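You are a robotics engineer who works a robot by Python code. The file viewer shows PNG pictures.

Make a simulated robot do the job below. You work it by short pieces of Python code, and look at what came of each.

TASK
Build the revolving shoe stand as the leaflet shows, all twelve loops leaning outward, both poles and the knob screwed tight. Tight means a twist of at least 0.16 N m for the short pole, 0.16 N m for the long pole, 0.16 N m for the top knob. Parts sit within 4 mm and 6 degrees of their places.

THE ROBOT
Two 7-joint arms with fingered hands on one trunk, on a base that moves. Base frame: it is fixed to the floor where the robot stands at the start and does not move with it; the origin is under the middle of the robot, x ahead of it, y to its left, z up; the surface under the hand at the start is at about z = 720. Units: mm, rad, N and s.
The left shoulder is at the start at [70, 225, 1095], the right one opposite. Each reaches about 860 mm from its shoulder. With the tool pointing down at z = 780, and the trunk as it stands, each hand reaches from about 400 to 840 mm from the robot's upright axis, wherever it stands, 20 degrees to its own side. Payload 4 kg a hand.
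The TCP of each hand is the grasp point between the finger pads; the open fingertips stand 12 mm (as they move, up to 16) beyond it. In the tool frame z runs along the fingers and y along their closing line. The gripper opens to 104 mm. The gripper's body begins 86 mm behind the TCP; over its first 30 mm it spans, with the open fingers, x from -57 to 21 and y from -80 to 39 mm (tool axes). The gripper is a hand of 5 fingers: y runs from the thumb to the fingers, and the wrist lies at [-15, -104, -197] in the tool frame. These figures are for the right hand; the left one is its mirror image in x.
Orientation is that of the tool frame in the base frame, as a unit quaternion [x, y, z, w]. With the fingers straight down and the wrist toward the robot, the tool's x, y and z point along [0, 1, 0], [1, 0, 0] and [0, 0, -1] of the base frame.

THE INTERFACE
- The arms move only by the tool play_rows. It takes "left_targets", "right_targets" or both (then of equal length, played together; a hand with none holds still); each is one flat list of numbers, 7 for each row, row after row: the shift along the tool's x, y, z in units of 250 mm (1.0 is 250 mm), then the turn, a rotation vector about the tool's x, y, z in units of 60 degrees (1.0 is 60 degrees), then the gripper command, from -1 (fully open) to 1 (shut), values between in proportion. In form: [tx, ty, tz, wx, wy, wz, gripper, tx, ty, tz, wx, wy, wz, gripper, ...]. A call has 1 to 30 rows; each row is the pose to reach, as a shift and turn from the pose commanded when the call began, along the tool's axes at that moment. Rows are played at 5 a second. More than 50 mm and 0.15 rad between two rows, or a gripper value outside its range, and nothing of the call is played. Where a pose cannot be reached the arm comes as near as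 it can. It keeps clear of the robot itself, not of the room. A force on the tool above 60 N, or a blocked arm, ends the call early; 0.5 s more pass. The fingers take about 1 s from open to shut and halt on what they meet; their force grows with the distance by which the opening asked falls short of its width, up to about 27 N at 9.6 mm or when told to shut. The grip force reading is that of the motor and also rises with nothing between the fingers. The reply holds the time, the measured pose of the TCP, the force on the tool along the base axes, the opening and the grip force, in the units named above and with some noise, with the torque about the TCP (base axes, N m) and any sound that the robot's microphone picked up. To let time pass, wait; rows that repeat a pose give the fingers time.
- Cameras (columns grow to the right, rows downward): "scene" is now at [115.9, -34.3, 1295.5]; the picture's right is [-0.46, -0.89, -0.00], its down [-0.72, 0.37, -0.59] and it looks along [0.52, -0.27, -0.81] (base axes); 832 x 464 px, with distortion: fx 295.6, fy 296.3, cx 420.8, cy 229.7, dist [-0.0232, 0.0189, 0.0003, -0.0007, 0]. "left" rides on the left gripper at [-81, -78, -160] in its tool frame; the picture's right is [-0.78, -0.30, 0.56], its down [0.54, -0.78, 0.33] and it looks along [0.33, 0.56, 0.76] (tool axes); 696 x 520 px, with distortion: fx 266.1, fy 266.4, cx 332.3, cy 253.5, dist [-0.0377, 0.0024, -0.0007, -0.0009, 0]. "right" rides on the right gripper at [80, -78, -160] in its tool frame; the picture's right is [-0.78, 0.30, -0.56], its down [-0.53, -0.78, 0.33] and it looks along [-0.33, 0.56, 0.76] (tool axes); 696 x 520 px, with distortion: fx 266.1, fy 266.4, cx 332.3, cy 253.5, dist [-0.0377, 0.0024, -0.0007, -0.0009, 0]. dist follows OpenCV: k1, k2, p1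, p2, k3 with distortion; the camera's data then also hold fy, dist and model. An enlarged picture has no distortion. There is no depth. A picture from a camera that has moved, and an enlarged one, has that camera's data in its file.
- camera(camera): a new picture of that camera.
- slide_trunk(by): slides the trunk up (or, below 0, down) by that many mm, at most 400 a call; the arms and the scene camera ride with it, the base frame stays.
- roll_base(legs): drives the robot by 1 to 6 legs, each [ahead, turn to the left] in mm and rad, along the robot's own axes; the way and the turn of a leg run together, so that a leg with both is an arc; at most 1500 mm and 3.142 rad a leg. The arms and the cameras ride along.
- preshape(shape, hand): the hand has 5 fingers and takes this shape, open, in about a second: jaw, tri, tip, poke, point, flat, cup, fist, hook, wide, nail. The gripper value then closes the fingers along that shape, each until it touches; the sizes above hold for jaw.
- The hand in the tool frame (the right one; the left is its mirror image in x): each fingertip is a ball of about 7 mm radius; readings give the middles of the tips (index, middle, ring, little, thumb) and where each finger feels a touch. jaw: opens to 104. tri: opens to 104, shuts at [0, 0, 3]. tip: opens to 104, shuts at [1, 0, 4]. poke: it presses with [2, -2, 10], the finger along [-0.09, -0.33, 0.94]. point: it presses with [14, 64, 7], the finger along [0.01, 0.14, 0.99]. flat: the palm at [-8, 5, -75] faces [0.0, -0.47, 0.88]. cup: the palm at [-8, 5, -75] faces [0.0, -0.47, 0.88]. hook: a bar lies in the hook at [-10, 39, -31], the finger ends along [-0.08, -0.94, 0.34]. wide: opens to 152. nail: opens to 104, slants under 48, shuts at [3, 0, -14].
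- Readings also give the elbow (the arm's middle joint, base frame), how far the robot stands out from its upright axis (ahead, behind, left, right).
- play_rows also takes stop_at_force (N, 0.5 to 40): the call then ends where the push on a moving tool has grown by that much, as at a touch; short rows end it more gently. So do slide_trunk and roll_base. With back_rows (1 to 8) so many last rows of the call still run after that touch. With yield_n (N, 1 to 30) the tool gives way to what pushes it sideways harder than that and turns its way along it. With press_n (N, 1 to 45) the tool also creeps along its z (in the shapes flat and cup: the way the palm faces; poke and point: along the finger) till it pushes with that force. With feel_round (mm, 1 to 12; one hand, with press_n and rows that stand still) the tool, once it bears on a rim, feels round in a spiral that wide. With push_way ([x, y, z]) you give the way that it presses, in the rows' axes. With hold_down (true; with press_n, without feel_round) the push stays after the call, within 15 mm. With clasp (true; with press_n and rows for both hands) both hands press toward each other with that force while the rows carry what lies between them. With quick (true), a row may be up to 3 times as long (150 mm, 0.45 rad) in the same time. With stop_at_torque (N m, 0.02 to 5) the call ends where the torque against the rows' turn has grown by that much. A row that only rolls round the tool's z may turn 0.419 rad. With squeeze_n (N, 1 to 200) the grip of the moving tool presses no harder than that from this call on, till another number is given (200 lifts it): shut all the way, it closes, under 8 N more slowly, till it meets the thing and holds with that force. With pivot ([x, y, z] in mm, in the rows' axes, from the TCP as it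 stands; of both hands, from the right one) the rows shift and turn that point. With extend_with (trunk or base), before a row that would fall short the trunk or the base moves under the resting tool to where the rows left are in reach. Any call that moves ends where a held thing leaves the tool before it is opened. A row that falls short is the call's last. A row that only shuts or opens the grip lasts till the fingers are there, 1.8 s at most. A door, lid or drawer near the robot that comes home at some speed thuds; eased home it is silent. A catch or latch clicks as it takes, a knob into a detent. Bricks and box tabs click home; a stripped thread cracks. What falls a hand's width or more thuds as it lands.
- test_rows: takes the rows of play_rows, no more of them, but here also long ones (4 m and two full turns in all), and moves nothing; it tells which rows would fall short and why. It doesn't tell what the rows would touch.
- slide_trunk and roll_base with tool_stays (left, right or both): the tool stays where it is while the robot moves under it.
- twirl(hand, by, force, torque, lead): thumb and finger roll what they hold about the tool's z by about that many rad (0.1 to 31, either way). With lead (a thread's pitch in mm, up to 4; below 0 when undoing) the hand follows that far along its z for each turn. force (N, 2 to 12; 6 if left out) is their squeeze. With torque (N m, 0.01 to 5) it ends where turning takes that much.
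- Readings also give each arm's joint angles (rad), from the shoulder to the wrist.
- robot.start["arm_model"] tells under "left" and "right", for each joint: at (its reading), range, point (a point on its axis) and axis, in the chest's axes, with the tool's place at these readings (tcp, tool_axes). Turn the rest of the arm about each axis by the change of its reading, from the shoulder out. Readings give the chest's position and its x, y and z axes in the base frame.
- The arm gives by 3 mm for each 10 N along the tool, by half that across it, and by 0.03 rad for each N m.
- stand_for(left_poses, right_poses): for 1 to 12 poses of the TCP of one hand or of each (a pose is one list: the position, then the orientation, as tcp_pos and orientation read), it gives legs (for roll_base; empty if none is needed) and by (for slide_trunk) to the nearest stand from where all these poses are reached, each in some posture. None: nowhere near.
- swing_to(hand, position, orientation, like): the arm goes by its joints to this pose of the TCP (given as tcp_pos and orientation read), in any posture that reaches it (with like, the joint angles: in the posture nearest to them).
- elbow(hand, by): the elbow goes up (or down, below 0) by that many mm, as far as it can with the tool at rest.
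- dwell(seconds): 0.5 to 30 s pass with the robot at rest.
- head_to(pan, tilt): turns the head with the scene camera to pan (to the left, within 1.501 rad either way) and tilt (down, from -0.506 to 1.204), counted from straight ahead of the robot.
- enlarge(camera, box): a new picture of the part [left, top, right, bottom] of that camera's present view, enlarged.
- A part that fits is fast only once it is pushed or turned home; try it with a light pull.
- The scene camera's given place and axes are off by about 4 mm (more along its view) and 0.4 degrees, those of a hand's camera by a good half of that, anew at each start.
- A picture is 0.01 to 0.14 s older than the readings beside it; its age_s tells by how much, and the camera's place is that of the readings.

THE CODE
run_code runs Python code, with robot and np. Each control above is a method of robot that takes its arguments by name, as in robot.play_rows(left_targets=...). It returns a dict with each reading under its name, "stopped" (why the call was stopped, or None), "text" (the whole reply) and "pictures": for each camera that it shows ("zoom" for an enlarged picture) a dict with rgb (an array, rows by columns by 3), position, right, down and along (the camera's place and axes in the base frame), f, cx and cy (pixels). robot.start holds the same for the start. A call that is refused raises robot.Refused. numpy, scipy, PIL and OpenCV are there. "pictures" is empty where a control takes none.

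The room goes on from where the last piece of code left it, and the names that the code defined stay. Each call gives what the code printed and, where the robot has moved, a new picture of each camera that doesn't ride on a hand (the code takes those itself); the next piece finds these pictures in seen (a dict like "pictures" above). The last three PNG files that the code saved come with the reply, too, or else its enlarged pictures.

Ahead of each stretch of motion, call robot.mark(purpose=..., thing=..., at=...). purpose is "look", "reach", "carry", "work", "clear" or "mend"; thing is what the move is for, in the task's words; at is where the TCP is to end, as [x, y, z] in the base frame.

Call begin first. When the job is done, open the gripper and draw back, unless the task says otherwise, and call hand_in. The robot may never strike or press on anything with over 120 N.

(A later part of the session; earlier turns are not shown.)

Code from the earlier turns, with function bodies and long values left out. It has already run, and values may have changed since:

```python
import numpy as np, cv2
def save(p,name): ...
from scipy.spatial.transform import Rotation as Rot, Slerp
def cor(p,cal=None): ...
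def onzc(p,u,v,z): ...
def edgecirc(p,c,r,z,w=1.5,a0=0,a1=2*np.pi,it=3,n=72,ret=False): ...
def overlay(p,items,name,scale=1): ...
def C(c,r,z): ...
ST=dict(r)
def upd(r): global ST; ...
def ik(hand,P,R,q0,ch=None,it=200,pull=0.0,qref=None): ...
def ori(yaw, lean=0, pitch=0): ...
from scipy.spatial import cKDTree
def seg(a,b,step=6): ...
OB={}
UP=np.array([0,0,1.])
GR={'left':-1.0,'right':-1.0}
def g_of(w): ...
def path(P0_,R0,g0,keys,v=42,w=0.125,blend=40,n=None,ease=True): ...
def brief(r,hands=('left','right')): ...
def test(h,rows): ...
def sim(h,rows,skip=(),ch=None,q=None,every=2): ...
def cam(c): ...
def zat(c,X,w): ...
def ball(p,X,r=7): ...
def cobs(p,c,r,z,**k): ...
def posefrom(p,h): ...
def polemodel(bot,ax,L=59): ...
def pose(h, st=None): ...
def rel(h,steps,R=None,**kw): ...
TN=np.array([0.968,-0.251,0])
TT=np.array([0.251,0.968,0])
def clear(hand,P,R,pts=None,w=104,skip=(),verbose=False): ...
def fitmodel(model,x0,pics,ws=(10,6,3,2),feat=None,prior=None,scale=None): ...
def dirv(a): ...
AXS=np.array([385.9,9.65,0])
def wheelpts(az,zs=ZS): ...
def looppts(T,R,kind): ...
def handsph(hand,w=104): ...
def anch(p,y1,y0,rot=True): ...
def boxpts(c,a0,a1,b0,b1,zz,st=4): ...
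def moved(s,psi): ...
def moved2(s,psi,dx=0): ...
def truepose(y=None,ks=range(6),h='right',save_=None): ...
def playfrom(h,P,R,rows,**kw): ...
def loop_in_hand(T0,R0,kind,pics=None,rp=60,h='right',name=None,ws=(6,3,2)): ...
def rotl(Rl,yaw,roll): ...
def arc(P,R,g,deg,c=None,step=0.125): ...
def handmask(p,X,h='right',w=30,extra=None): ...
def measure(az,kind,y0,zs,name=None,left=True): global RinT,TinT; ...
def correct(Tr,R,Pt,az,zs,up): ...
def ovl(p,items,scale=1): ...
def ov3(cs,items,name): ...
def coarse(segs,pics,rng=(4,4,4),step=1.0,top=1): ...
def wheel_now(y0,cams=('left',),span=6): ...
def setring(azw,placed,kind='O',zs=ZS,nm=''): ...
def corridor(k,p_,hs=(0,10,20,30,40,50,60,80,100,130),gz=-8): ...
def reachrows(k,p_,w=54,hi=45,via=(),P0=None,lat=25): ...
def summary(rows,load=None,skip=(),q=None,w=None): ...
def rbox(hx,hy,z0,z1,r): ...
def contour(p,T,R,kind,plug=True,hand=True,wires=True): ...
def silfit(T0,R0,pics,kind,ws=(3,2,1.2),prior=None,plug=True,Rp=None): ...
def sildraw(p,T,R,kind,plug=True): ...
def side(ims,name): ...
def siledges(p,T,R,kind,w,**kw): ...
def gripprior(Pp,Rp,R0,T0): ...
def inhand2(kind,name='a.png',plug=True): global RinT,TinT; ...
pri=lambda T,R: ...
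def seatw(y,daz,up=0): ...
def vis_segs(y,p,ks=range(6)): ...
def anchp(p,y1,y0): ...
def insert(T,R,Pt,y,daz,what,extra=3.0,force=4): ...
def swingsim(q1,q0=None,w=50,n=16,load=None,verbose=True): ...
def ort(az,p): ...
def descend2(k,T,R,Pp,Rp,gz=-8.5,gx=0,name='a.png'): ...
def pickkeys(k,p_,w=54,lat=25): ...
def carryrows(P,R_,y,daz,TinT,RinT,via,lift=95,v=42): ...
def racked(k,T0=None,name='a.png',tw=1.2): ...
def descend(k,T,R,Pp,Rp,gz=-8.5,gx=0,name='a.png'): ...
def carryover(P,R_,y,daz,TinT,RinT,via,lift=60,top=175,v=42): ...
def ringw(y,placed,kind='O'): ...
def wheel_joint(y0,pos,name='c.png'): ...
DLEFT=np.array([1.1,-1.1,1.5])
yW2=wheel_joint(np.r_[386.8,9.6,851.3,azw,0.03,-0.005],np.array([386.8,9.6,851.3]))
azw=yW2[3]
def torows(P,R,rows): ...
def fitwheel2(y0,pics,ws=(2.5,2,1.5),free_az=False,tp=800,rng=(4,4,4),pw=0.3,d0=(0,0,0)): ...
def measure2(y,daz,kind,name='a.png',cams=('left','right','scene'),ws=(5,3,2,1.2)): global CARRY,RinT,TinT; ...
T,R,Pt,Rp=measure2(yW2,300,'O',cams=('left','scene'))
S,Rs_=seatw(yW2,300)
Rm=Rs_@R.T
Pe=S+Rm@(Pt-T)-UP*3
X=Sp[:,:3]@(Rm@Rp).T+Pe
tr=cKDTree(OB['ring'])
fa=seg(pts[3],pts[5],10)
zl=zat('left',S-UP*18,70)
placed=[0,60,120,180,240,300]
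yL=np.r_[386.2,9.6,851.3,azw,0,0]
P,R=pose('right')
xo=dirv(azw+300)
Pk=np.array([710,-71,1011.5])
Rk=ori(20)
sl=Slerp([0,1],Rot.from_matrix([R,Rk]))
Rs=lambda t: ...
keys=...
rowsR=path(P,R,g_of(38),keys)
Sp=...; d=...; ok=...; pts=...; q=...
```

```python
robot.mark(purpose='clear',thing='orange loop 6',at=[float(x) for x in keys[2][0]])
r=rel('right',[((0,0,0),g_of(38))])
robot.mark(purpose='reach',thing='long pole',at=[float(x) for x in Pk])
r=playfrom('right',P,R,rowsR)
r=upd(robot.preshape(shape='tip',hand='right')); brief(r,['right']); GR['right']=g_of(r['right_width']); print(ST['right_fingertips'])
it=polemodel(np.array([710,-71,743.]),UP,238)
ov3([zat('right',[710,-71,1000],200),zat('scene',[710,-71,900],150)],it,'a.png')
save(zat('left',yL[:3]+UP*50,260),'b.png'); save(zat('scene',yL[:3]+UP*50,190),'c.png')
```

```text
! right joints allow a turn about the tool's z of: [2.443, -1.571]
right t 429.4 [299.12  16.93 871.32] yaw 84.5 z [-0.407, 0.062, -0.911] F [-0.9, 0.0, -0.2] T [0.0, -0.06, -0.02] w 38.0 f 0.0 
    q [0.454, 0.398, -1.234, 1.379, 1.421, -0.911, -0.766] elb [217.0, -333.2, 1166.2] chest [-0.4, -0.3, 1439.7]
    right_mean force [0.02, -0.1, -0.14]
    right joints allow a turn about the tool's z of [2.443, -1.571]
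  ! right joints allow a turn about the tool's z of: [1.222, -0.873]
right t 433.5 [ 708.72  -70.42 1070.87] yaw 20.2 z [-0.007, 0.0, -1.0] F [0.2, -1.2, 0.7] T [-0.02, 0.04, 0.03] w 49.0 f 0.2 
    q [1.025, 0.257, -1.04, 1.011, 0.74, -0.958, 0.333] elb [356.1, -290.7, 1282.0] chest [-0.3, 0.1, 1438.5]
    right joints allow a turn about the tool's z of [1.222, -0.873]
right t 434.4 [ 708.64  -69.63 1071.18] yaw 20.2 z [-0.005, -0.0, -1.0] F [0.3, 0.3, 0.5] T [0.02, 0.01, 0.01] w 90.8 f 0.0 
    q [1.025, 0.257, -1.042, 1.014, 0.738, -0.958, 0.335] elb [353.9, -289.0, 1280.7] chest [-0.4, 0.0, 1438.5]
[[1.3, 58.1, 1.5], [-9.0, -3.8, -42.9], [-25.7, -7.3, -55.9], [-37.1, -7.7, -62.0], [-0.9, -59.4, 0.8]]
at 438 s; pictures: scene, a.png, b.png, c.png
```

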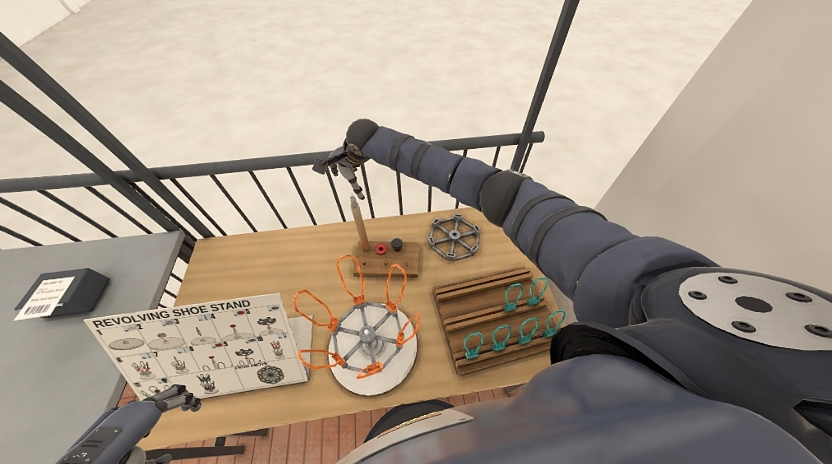

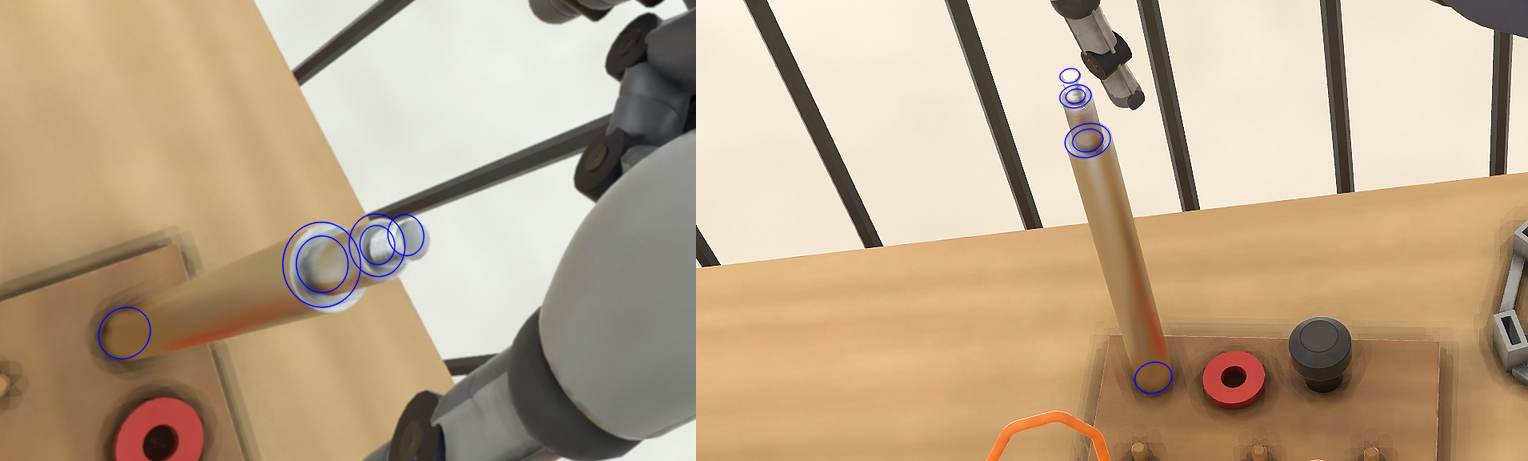

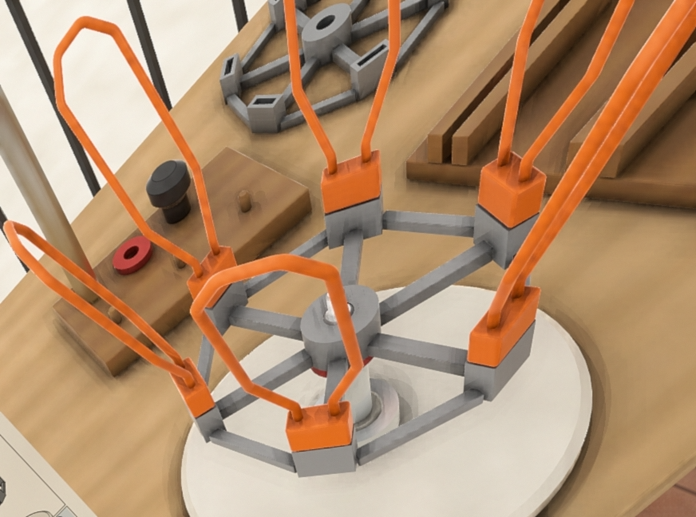

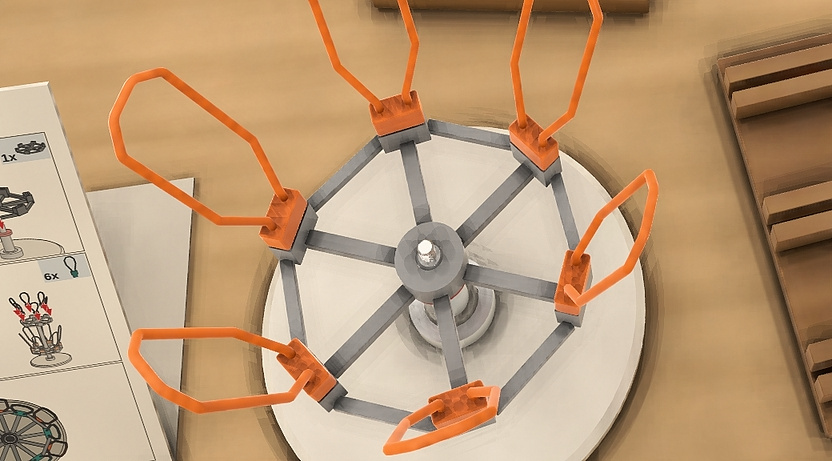

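```python
pr=zat('right',[710,-71,1000],130); ps=zat('scene',[710,-71,1000],50)
o1=cobs(pr,[711,-72],12,981,w=2.5); o2=cobs(pr,[711,-72],5,1031.5,w=2.0); o3=cobs(pr,[711,-72],8,1016,w=1.5)
x1=edgecirc(pr,[711,-72],12,981,w=2.5)[0]
ov3([pr,ps],polemodel(np.array([x1[0],x1[1],743.]),UP,238),'a.png')
Pp,Rp=posefrom(cam('right'),'right'); print(Pp,x1)
# lower wheel: fit from the sockets' outer faces and the loops
zs=zat('scene',yL[:3]+UP*50,200); res_=[]
for a in placed:
    T0,R0=seatw(yL,a); T,R,res,n,off=silfit(T0,R0,[zs],'O',plug=False,ws=(6,4,2,1.2),prior=lambda T,R:np.r_[(T[2]-T0[2])*2,(T-T0)*0.2,Rot.from_matrix(R@R0.T).as_rotvec()*20])
    v=T-AXS; res_.append((np.degrees(np.arctan2(v[1],v[0]))-a-azw+180)%360-180); print(a,(R0.T@(T-T0)).round(1),np.degrees(R0.T@Rot.from_matrix(R@R0.T).as_rotvec()).round(1),round(res,2))
print(np.round(res_,1))
```

```text
right [711.06 -73.54  12.63] 0.06 68
   right [710.26 -72.9    5.17] 0.11 70
   right [711.6  -73.15   7.29] 0.22 65
[ 709.19  -69.66 1070.69] [711.06 -73.54  12.63]
0 [ 0.6 -1.3  0. ] [-0.1  2.1 -0. ] 0.08
60 [ 0.8 -0.6  0. ] [-0.1  2.   0.4] 0.15
120 [ 0.7 -0.3  0. ] [-0.1  1.8 -0.3] 0.11
180 [ 1.1 -0.2  0. ] [-0.1  2.1 -0.6] 0.08
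240 [ 1.4 -0.5  0. ] [-0.   1.7 -0.5] 0.09
300 [ 0.4 -0.1  0. ] [0.3 1.3 0.8] 0.14
[-0.7 -0.2 -0.2 -0.3 -0.5 -0.1]
at 454 s; pictures: a.png
```

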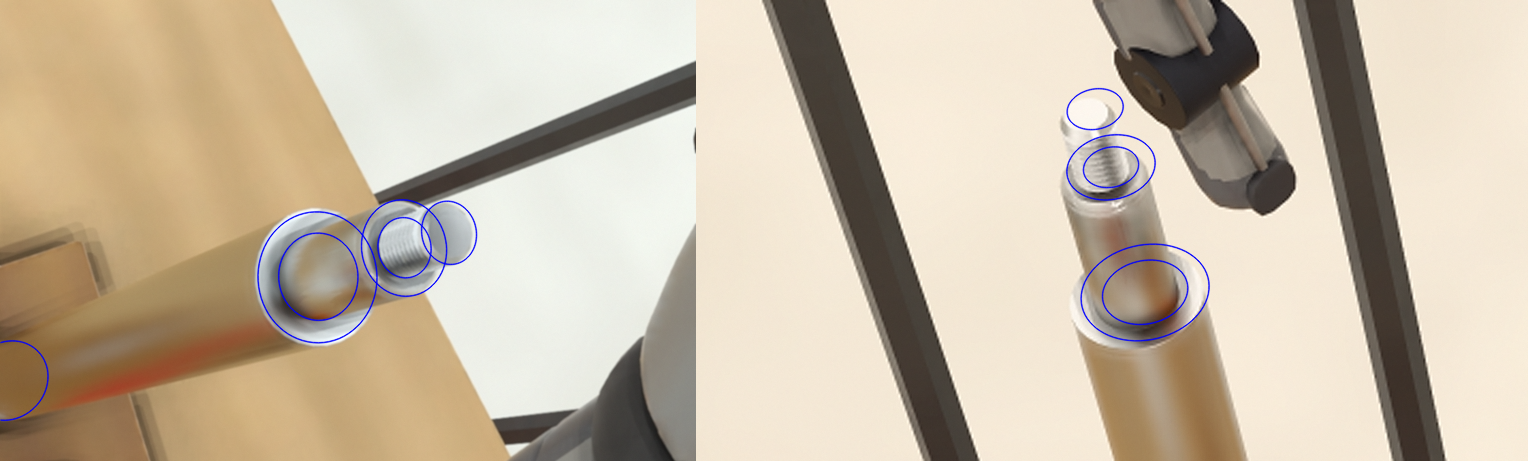

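```python
azL=azw-0.3; yL[3]=azL; OB['ring']=ringw(yL,placed)
d=np.array([711.0,-73.3,1011.0])-Pp
r=rel('right',[(d*np.array([0.6,0.6,0.2]),g_of(66)),(d*np.array([1,1,0.55]),g_of(46)),(d*np.array([1,1,0.85]),g_of(32)),(d,g_of(28))],stop_at_force=5)
if not r['stopped']:
    pr=zat('right',[711,-73,1000],150); Pp,Rp=posefrom(cam('right'),'right')
    x1=edgecirc(pr,[711,-73],12,981,w=3)[0]; print(x1,Pp, Rp.T@(np.r_[x1[:2],1008]-Pp), ST['right_fingertips'])
    tp=np.array(ST['right_fingertips'])@Rp.T+Pp
    ov3([pr,zat('scene',[710,-71,1000],60)],polemodel(np.array([x1[0],x1[1],743.]),UP,238)+[ball(pr,t) for t in tp[[0,4]]],'a.png')
```

```text
! right joints allow a turn about the tool's z of: [1.222, -0.524]
right t 458.9 [ 708.75  -73.28 1011.78] yaw 20.2 z [-0.006, 0.001, -1.0] F [0.2, -0.4, 0.1] T [-0.01, 0.02, -0.01] w 25.6 f 0.1 
    q [0.965, 0.204, -1.045, 0.86, 0.728, -0.817, 0.271] elb [348.0, -272.1, 1262.2] chest [-0.3, 0.0, 1438.5]
    right joints allow a turn about the tool's z of [1.222, -0.524]
[709.95 -73.77  12.8 ] [ 708.41  -73.98 1011.08] [-0.35  1.54  3.07] [[0.1, 18.5, 3.2], [-8.7, -3.3, -47.9], [-24.8, -7.2, -56.3], [-36.4, -8.6, -63.1], [0.1, -19.9, 3.1]]
at 459 s; pictures: scene, a.png
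```

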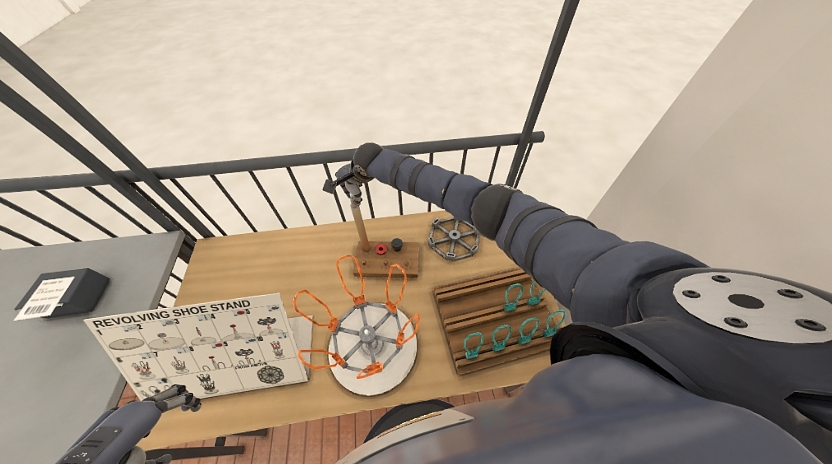

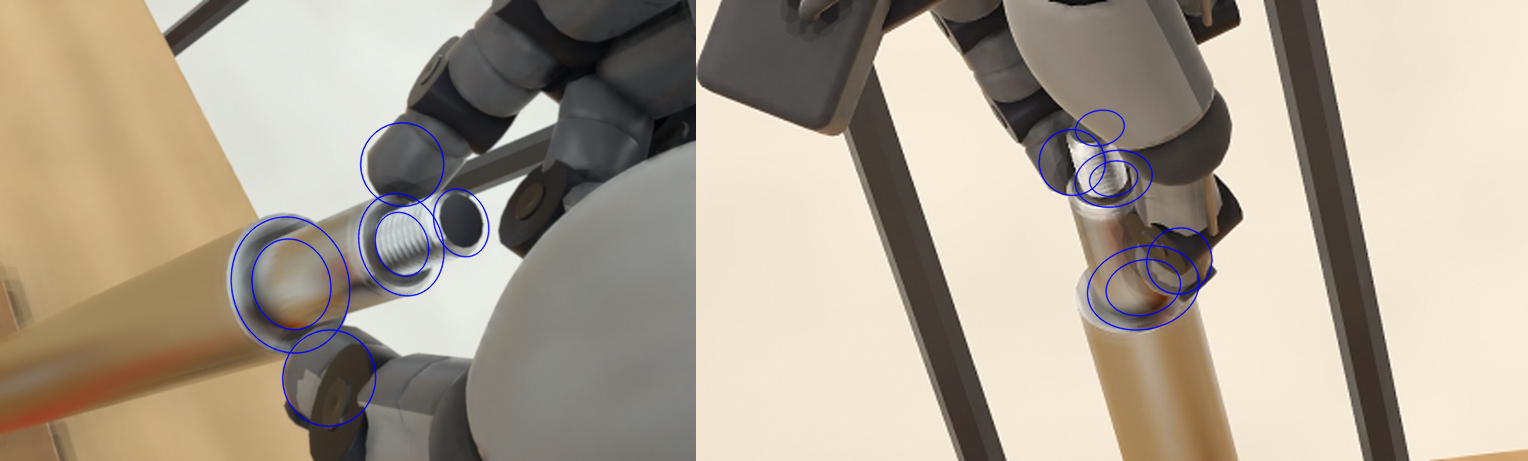

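```python
d=Rp@np.array([-0.3,1.9,0])
r=rel('right',[(d,g_of(24)),(d,1)],squeeze_n=15); print(ST['right_fingertips'])
robot.mark(purpose='carry',thing='long pole',at=[386,10,1120])
r=rel('right',[(UP*z,1) for z in (3,9,18,28,36,40)],stop_at_force=10); print(ST['right_fingertips'])
Pp,Rp=posefrom(cam('right'),'right'); bot=Pp+Rp@np.array([0,-0.5,268])
it=polemodel(bot,-Rp[:,2],238)
ov3([zat('right',bot+UP*100,260),zat('scene',bot+UP*130,150)],it,'a.png'); ov3([zat('left',bot+UP*30,120),zat('right',bot,70)],it,'b.png')
```

```text
! right joints allow a turn about the tool's z of: [1.047, -0.524]
right t 460.4 [ 710.14  -73.66 1011.73] yaw 20.2 z [-0.005, -0.0, -1.0] F [-0.4, -0.3, 0.7] T [0.03, 0.0, 0.01] w 8.5 f 15.4 
    q [0.969, 0.199, -1.044, 0.848, 0.73, -0.812, 0.265] elb [348.3, -269.8, 1263.8] chest [-0.3, 0.1, 1438.5]
    right_touch [[1.3, 7.3, 4.0], None, None, None, [1.4, -7.3, 3.0]]
    right joints allow a turn about the tool's z of [1.047, -0.524]
[[1.3, 10.2, 3.5], [-8.2, -4.3, -51.8], [-25.5, -7.3, -59.7], [-36.8, -6.9, -66.2], [-0.8, -13.3, 2.8]]
  ! right joints allow a turn about the tool's z of: [1.222, -0.698]
right t 462.5 [ 710.7   -72.53 1052.99] yaw 20.2 z [-0.006, -0.0, -1.0] F [-1.2, -0.3, -1.8] T [0.01, -0.01, 0.0] w 8.5 f 14.6 
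    q [1.002, 0.237, -1.025, 0.962, 0.73, -0.918, 0.3] elb [354.3, -283.9, 1275.4] chest [0.0, 0.0, 1438.5]
    right_touch [[1.8, 6.6, 3.9], None, None, None, [2.2, -7.9, 2.8]]
    right joints allow a turn about the tool's z of [1.222, -0.698]
[[1.3, 10.2, 3.5], [-9.2, -2.4, -59.5], [-24.7, -3.9, -66.2], [-36.3, -5.3, -70.5], [1.2, -13.2, 3.1]]
at 463 s; pictures: scene, a.png, b.png
```

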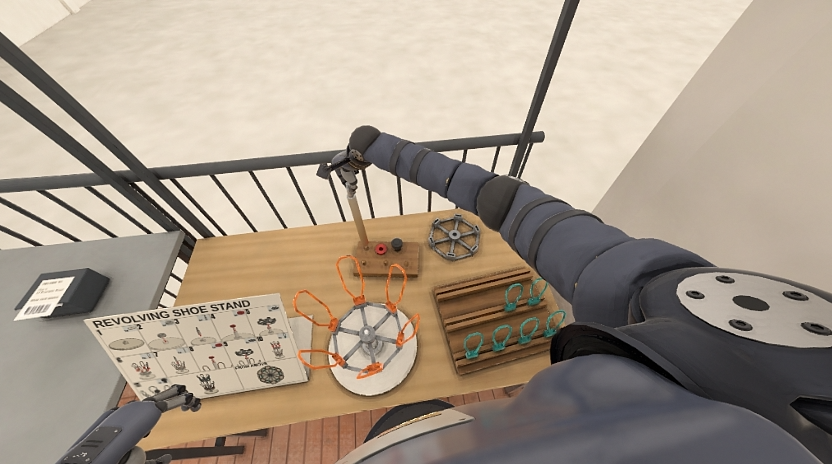

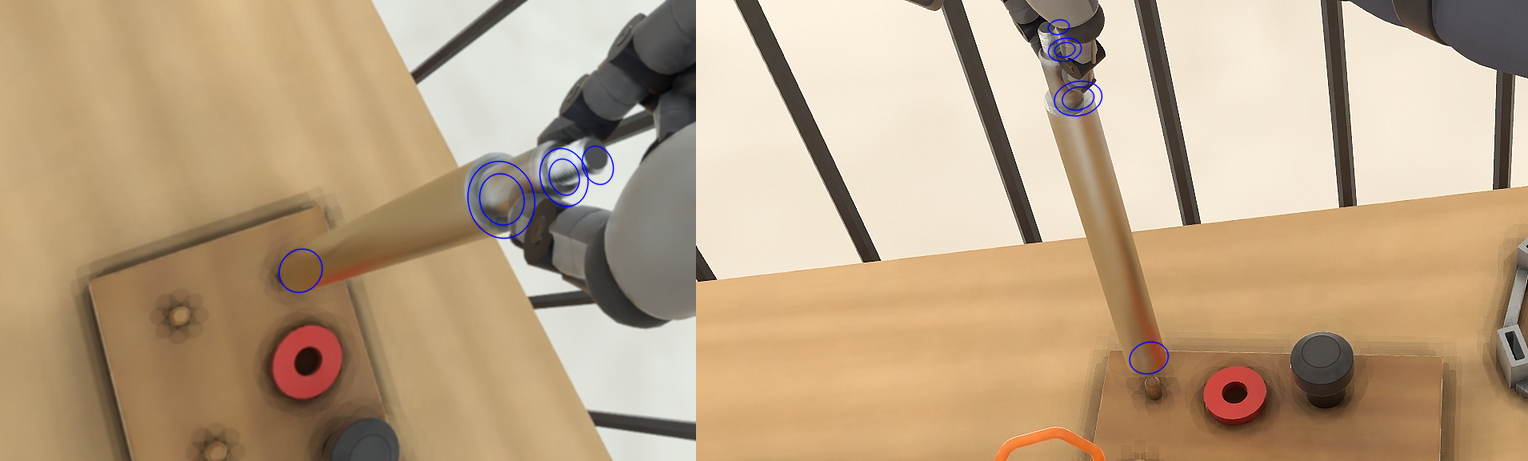

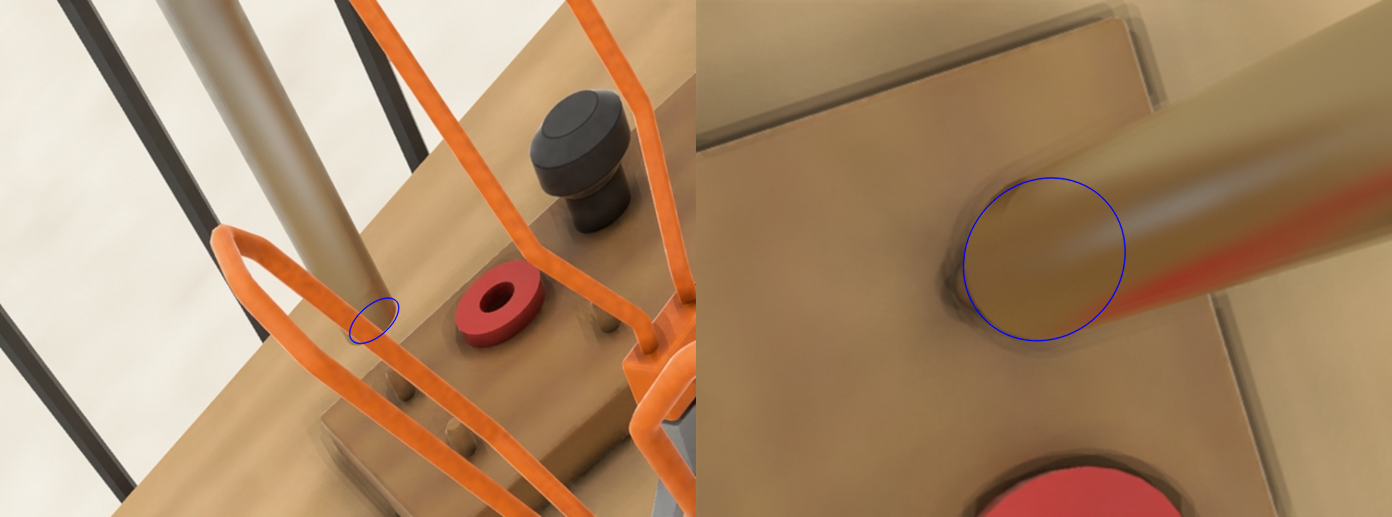

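```python
OB.pop('longpole',None)
P,R=pose('right'); g_=dirv(azL+90)   # gap between the loops at -65 and -5
print(np.degrees(np.arctan2(g_[1],g_[0])))
Rk=ori(40); c=np.array([AXS[0],AXS[1],0])
keys=[(np.array([680,-82,1125.]),ori(22),1,50),(c+g_*215+UP*1158,ori(28),1,50),(c+g_*30+UP*1158,Rk,1,15),(c+UP*1148,Rk,1)]
rowsB=path(P,R,1,keys,v=28)
q=np.array(ST['right_joint angles']); tr=cKDTree(np.vstack([OB['ring'],OB['stud']]))
for i,(p_,r_,g) in enumerate(rowsB):
    q,e,er,pts=ik('right',p_,r_,q); X=seg(p_-UP*256,p_,5); print(i,p_.round(),round(e),q.round(2),pts[3].round(),clear('right',p_,r_,pts,16)[0],round(tr.query(X)[0].min()-14.5))
test('right',rowsB+[(c+UP*1075,ori(5),1)])
```

```text
-35.122772516865695
0 [ 707.  -74. 1061.] 0 [ 1.    0.26 -1.02  1.    0.73 -0.95  0.31] [ 352. -288. 1274.] (162, 'rail', 'finger') 181
1 [ 700.  -76. 1078.] 0 [ 1.01  0.29 -1.02  1.09  0.73 -0.99  0.33] [ 350. -299. 1276.] (174, 'ring', 'thumb') 175
2 [ 689.  -79. 1101.] 0 [ 1.01  0.34 -1.01  1.2   0.74 -1.06  0.36] [ 348. -315. 1280.] (174, 'ring', 'thumb') 166
3 [ 673.  -84. 1120.] 0 [ 1.01  0.39 -1.    1.31  0.75 -1.12  0.38] [ 343. -331. 1281.] (172, 'ring', 'thumb') 153
4 [ 653.  -89. 1132.] 0 [ 0.99  0.45 -0.99  1.44  0.76 -1.16  0.41] [ 335. -350. 1281.] (167, 'ring', 'thumb') 138
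5 [ 628.  -96. 1139.] 0 [ 0.96  0.51 -0.98  1.56  0.77 -1.2   0.43] [ 323. -369. 1279.] (161, 'ring', 'thumb') 119
6 [ 603. -103. 1146.] 0 [ 0.94  0.58 -0.97  1.68  0.79 -1.23  0.45] [ 312. -387. 1279.] (158, 'ring', 'thumb') 103
7 [ 579. -105. 1152.] 0 [ 0.92  0.62 -0.97  1.78  0.8  -1.25  0.48] [ 302. -401. 1279.] (153, 'ring', 'finger') 88
8 [ 555. -102. 1156.] 0 [ 0.9   0.65 -0.97  1.87  0.8  -1.28  0.51] [ 294. -409. 1278.] (146, 'ring', 'finger') 72
9 [ 532.  -92. 1158.] 0 [ 0.88  0.67 -0.98  1.95  0.78 -1.3   0.54] [ 290. -412. 1275.] (137, 'ring', 'thumb') 54
10 [ 510.  -78. 1158.] 0 [ 0.87  0.66 -0.99  2.02  0.76 -1.33  0.57] [ 289. -410. 1271.] (131, 'ring', 'thumb') 37
11 [ 488.  -62. 1158.] 0 [ 0.85  0.64 -1.01  2.08  0.74 -1.36  0.6 ] [ 289. -405. 1266.] (129, 'ring', 'finger') 24
12 [ 466.  -47. 1158.] 0 [ 0.84  0.62 -1.04  2.13  0.71 -1.39  0.63] [ 290. -398. 1261.] (130, 'ring', 'finger') 16
13 [ 444.  -31. 1158.] 0 [ 0.84  0.59 -1.06  2.18  0.68 -1.42  0.67] [ 292. -390. 1255.] (134, 'ring', 'finger') 25
14 [ 422.  -16. 1158.] 0 [ 0.83  0.55 -1.09  2.23  0.65 -1.46  0.7 ] [ 294. -380. 1249.] (144, 'ring', 'finger') 39
15 [ 404.   -3. 1155.] 0 [ 0.82  0.52 -1.12  2.26  0.61 -1.49  0.73] [ 295. -369. 1242.] (152, 'ring', 'finger') 23
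16 [ 392.    5. 1150.] 0 [ 0.8   0.49 -1.15  2.28  0.57 -1.51  0.76] [ 295. -362. 1236.] (157, 'ring', 'finger') 12
17 [ 386.   10. 1148.] 0 [ 0.79  0.48 -1.17  2.28  0.55 -1.52  0.77] [ 294. -358. 1233.] (159, 'ring', 'finger') 8
every row is in reach
right fingertips at the last pose, as now bent (base frame): [[397.0, 11.0, 1069.0], [384.0, 0.0, 1132.0], [384.0, -16.0, 1139.0], [384.0, -28.0, 1144.0], [373.0, 9.0, 1070.0]]
at 463 s; pictures: scene
```

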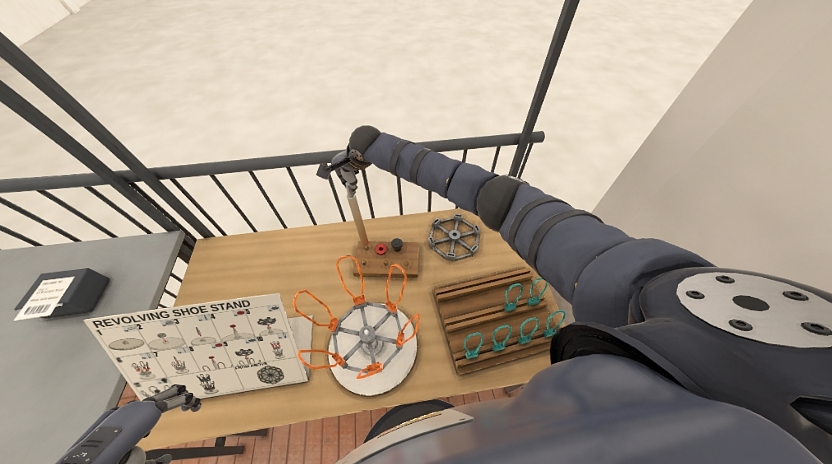

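```python
r=playfrom('right',P,R,rowsB); print(ST['right_fingertips'])
Pp,Rp=posefrom(cam('right'),'right'); bot=Pp+Rp@np.array([0.5,0,268])
HUB=[C(AXS,21,851.3),C(AXS,5,868.7),C(AXS,8,853)]
it=polemodel(bot,-Rp[:,2],238)+HUB
zl=zat('left',bot-UP*10,70); zr=zat('right',bot-UP*10,70); zs=zat('scene',bot-UP*10,50)
ov3([zl,zr],it,'a.png'); ov3([zs,zat('scene',bot+UP*100,150)],it,'b.png')
```

```text
! right joints allow a turn about the tool's z of: [0.698, -4.014]
right t 466.5 [ 385.82    8.52 1145.97] yaw 39.9 z [-0.002, -0.0, -1.0] F [0.2, -0.5, -1.8] T [0.03, 0.02, 0.01] w 8.4 f 14.3 
    q [0.798, 0.489, -1.18, 2.283, 0.543, -1.511, 0.782] elb [294.0, -363.8, 1234.8] chest [0.2, 0.4, 1440.1]
    right_touch [[1.7, 7.5, 3.2], None, None, None, [2.2, -8.9, 2.6]]
    right joints allow a turn about the tool's z of [0.698, -4.014]
[[1.3, 10.2, 3.5], [-9.2, -2.4, -59.5], [-24.7, -3.9, -66.2], [-36.3, -5.3, -70.5], [1.2, -13.2, 3.1]]
at 467 s; pictures: scene, a.png, b.png
```

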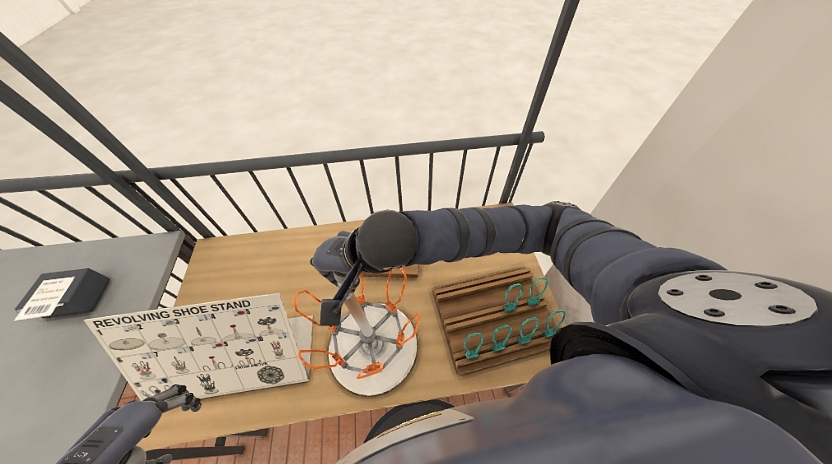

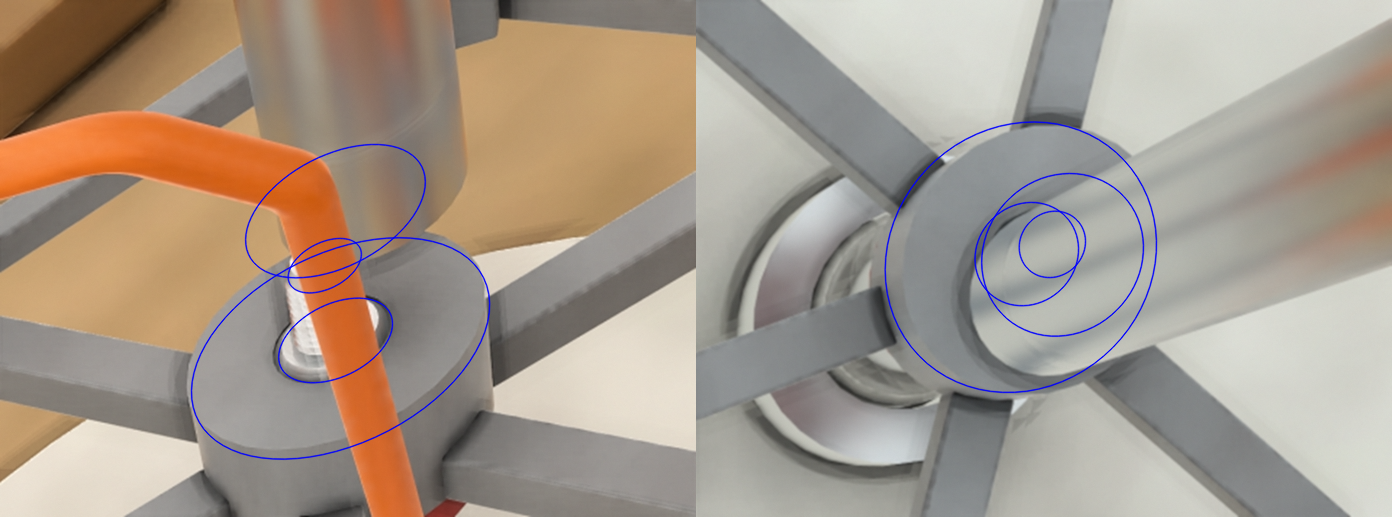

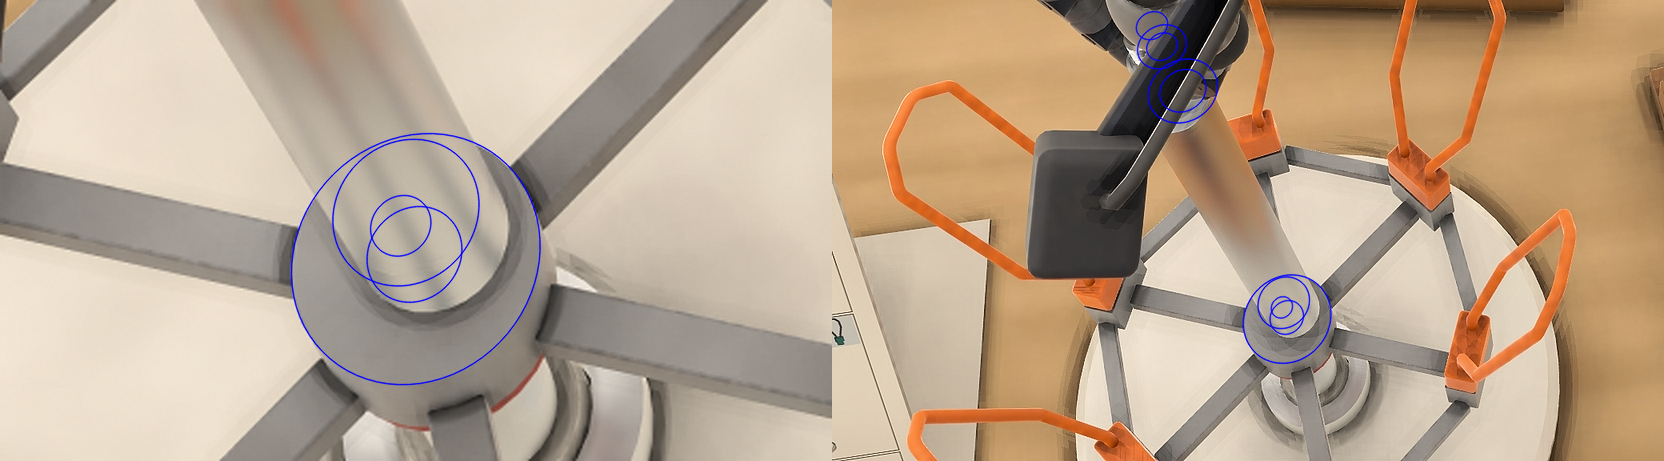

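```python
def limbs(p,c,ax,r,h0,h1,n=14):
    o=cor(p)['position']; out=[]
    for sg in(1,-1):
        X=c+np.linspace(h0,h1,n)[:,None]*ax; v=o-X; v-=np.outer(v@ax,ax); L=np.linalg.norm(v,axis=1)[:,None]; v/=L; s=np.cross(ax,v)
        out.append(X+r*(v*r/L+sg*s*np.sqrt(1-(r/L)**2)))
    return out
def arcf(p,c,ax,r,a0=-75,a1=75,n=25,back=False):
    o=cor(p)['position']; v=o-c; v-=(v@ax)*ax; v/=np.linalg.norm(v); s=np.cross(ax,v); t=np.radians(np.linspace(a0,a1,n))+(np.pi if back else 0)
    return c+r*(np.cos(t)[:,None]*v+np.sin(t)[:,None]*s)
def axof(t): a=np.array([t[0],t[1],1.]); return a/np.linalg.norm(a)
def polefit(bot0,t0,name='a.png',hubc=None,ws=(14,8,4,2.5),zhub=851.3):
    hubc=np.r_[AXS[:2],zhub]; P_={}; 
    for c,w in(('scene',60),('left',90),('right',80)):
        p=zat(c,bot0-UP*5,w)
        hm=lambda v,p:[arcf(p,hubc+v,UP,21,-115,115,40)]
        view=cor(p)['position']-hubc; view/=np.linalg.norm(view)
        v,res,fr=fitmodel(hm,np.zeros(3),[p],ws=(14,8,4,2.5),prior=lambda v:[v@view*30])
        print(c,'hub shift',v.round(2),round(res,2),round(fr,2)); P_[c]=(p,v)
    pics=[]
    for c,(p,v) in P_.items():
        y0=np.r_[hubc,0,0,0]; pics.append(anchp(p,np.r_[hubc+v,0,0,0],y0))
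        if c!='left': pics.append(anchp(zat(c,bot0+UP*90,150 if c=='scene' else 200),np.r_[hubc+v,0,0,0],y0)); pics[-1]['long']=1
    def pm(x,p):
        ax=axof(x[3:])
        return limbs(p,x[:3],ax,12,40,170) if p.get('long') else limbs(p,x[:3],ax,12,4,30,10)+[arcf(p,x[:3]+ax*0.3,ax,11.8)]
    x,res,fr=fitmodel(pm,np.r_[bot0,t0],pics,ws=ws,scale=[1,1,1,.005,.005])
    print('foot',(x[:3]-np.r_[AXS[:2],868.7]).round(2),'tilt',np.degrees(x[3:]).round(2),round(res,2),round(fr,2))
    ims=[ovl(p,pm(x,p)+[C(AXS,21,zhub)]) for p in pics]
    side([ims[0],ims[1]],name); side([ims[2],ims[3]],'b.png'); return x
b0=onzc(zs,434,238,878); print(b0,bot)
x=polefit(b0,(bot+UP*268-b0)[:2]/268)
```

```text
[378.46   4.71 878.  ] [384.59   7.76 877.65]
scene hub shift [0.03 0.03 0.01] 0.22 0.94
left hub shift [ 1.13 -0.69  1.21] 0.25 0.95
right hub shift [-0.8  -0.89 -0.18] 0.73 0.62
foot [-6.17 -5.36  6.21] tilt [0.19 1.52] 0.51 0.76
at 467 s; pictures: a.png, b.png
```

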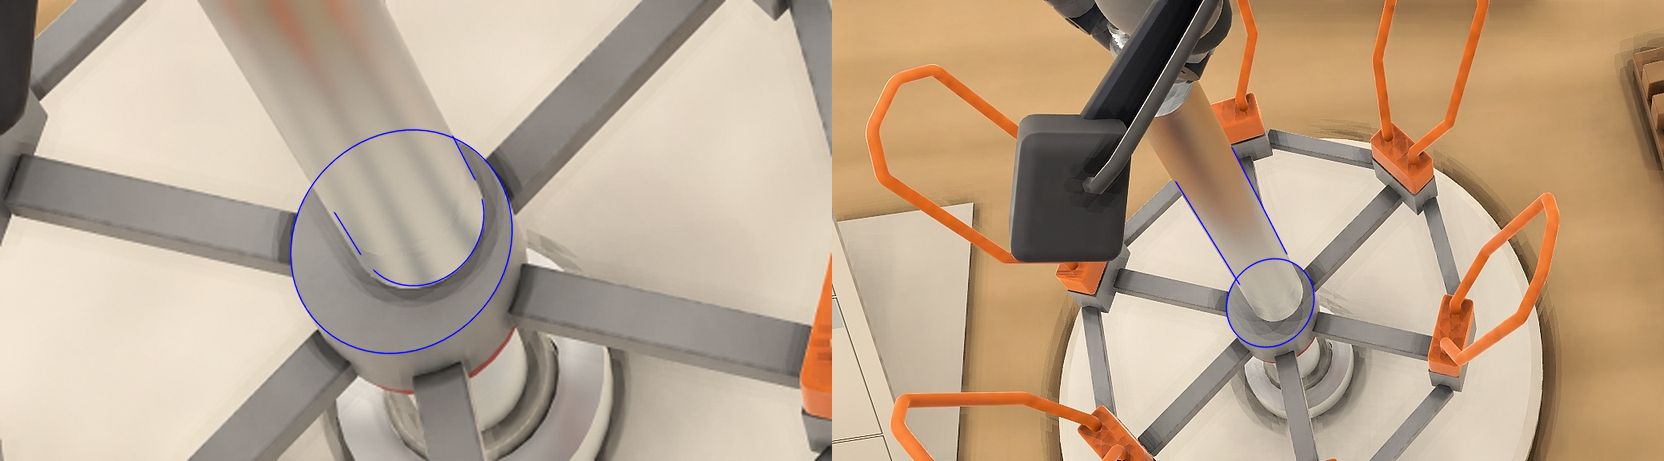

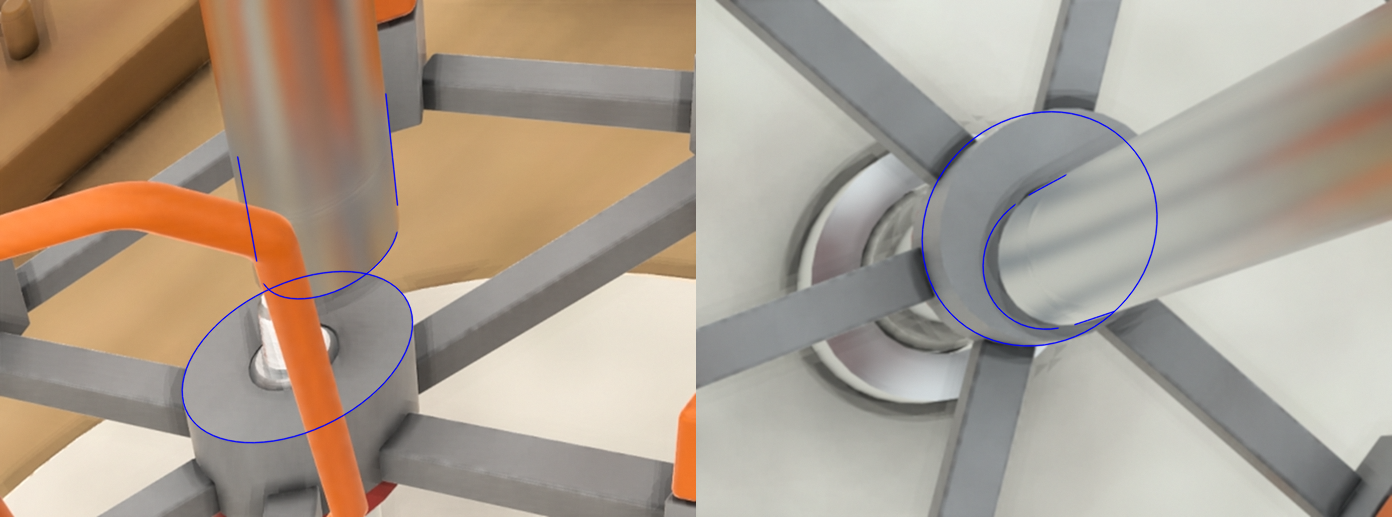

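```python
import inspect
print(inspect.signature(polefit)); print(x, AXS, pose('right'))
x=polefit(x[:3],x[3:])
```

```text
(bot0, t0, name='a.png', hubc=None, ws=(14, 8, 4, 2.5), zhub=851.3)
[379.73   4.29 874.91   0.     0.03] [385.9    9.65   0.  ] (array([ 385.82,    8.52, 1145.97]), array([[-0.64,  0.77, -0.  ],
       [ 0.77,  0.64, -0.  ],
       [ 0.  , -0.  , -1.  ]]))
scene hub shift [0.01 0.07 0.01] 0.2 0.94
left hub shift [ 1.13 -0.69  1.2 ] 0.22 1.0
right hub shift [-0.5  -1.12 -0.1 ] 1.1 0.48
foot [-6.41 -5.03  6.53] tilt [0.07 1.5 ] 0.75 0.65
at 467 s; pictures: a.png, b.png
```

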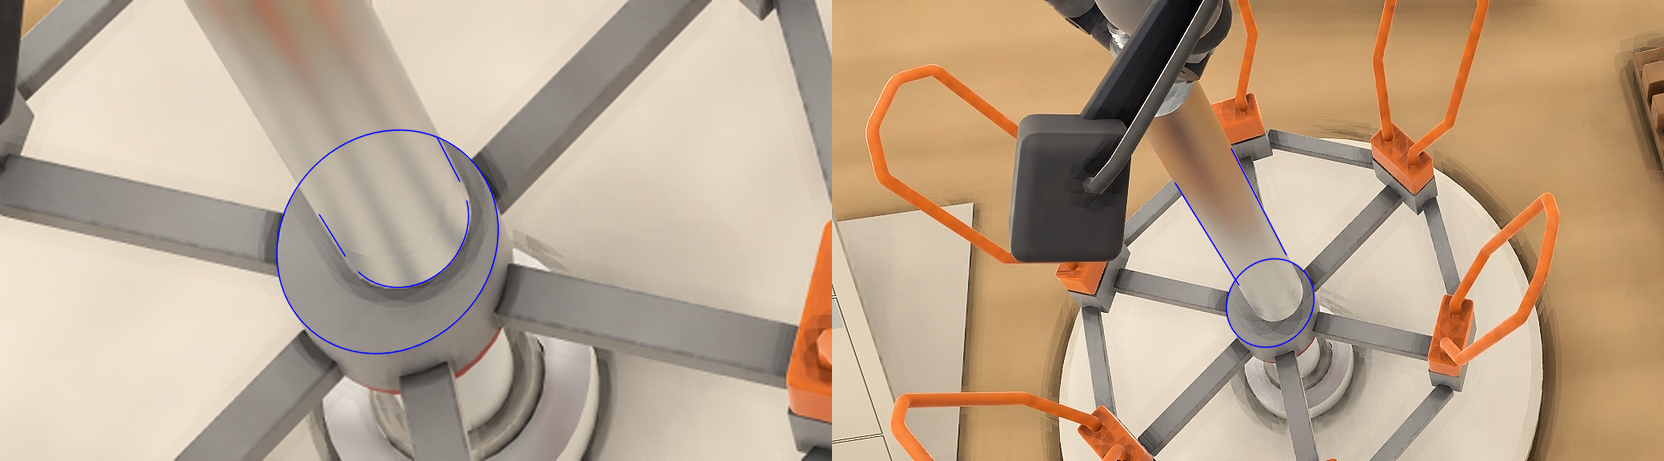

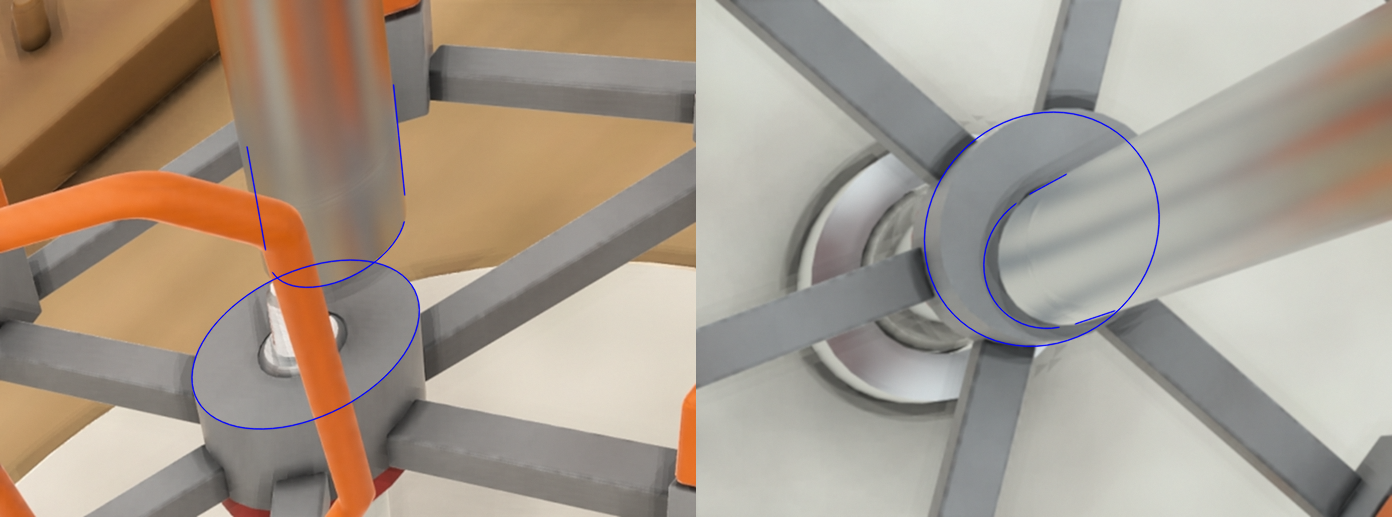

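```python
Y={}
for c,ps in (('scene',[zat('scene',yL[:3],150)]),('left',[zat('left',yL[:3],200)]),('right',[zat('right',yL[:3],240)])):
    y1,res,fr,model=fitwheel2(yL,ps,rng=(4,4,4) if c!='scene' else (0,0,0),pw={'right':0.3,'left':1,'scene':3}[c],d0=DLEFT if c=='left' else (0,0,0),free_az=True,tp=100)
    Y[c]=y1; print(c,(y1-yL).round(3),res,fr)
    if c=='right': overlay(ps[0],model(y1,ps[0]),'c.png',1)
def polefit2(bot0,t0,Y,ws=(14,8,4,2.5),zfix=None,name='a.png'):
    pics=[]
    for c,w in(('scene',60),('left',90),('right',80)):
        pics.append(anchp(zat(c,bot0-UP*5,w),Y[c],yL))
        pics.append(anchp(zat(c,bot0+UP*70,150 if c=='scene' else 220),Y[c],yL)); pics[-1]['long']=1
    def pm(x,p):
        ax=axof(x[3:])
        return limbs(p,x[:3],ax,12,40,{'scene':130,'left':130,'right':170}[p['src']]) if p.get('long') else limbs(p,x[:3],ax,12,4,30,10)+[arcf(p,x[:3]+ax*0.3,ax,11.8)]
    x,res,fr=fitmodel(pm,np.r_[bot0,t0],pics,ws=ws,scale=[1,1,1,.005,.005])
    print('foot',(x[:3]-np.r_[AXS[:2],868.7]).round(2),'tilt',np.degrees(x[3:]).round(2),round(res,2),round(fr,2),'neck at',(x[:3]+axof(x[3:])*268).round(1))
    ims=[ovl(p,pm(x,p)+[C(AXS,21,851.3)]) for p in pics]
    side([ims[0],ims[2],ims[4]],name); side([ims[1],ims[3],ims[5]],'b.png'); return x
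x=polefit2(np.array([380.5,5,877.5]),[0.015,0.02],Y)
```

```text
scene [-0.28  0.23 -0.07  0.   -0.    0.  ] 0.2970426989196454 0.9263157894736842
left [ 0.89 -0.74  1.07  0.   -0.   -0.  ] 0.2319765391957673 0.9363636363636364
right [-0.26 -1.3  -2.77  0.   -0.    0.  ] 0.4242303240164807 0.863013698630137
foot [-6.45 -4.75  7.04] tilt [0.8  1.43] 0.66 0.75 neck at [ 383.2   11.6 1143.6]
at 467 s; pictures: c.png
```

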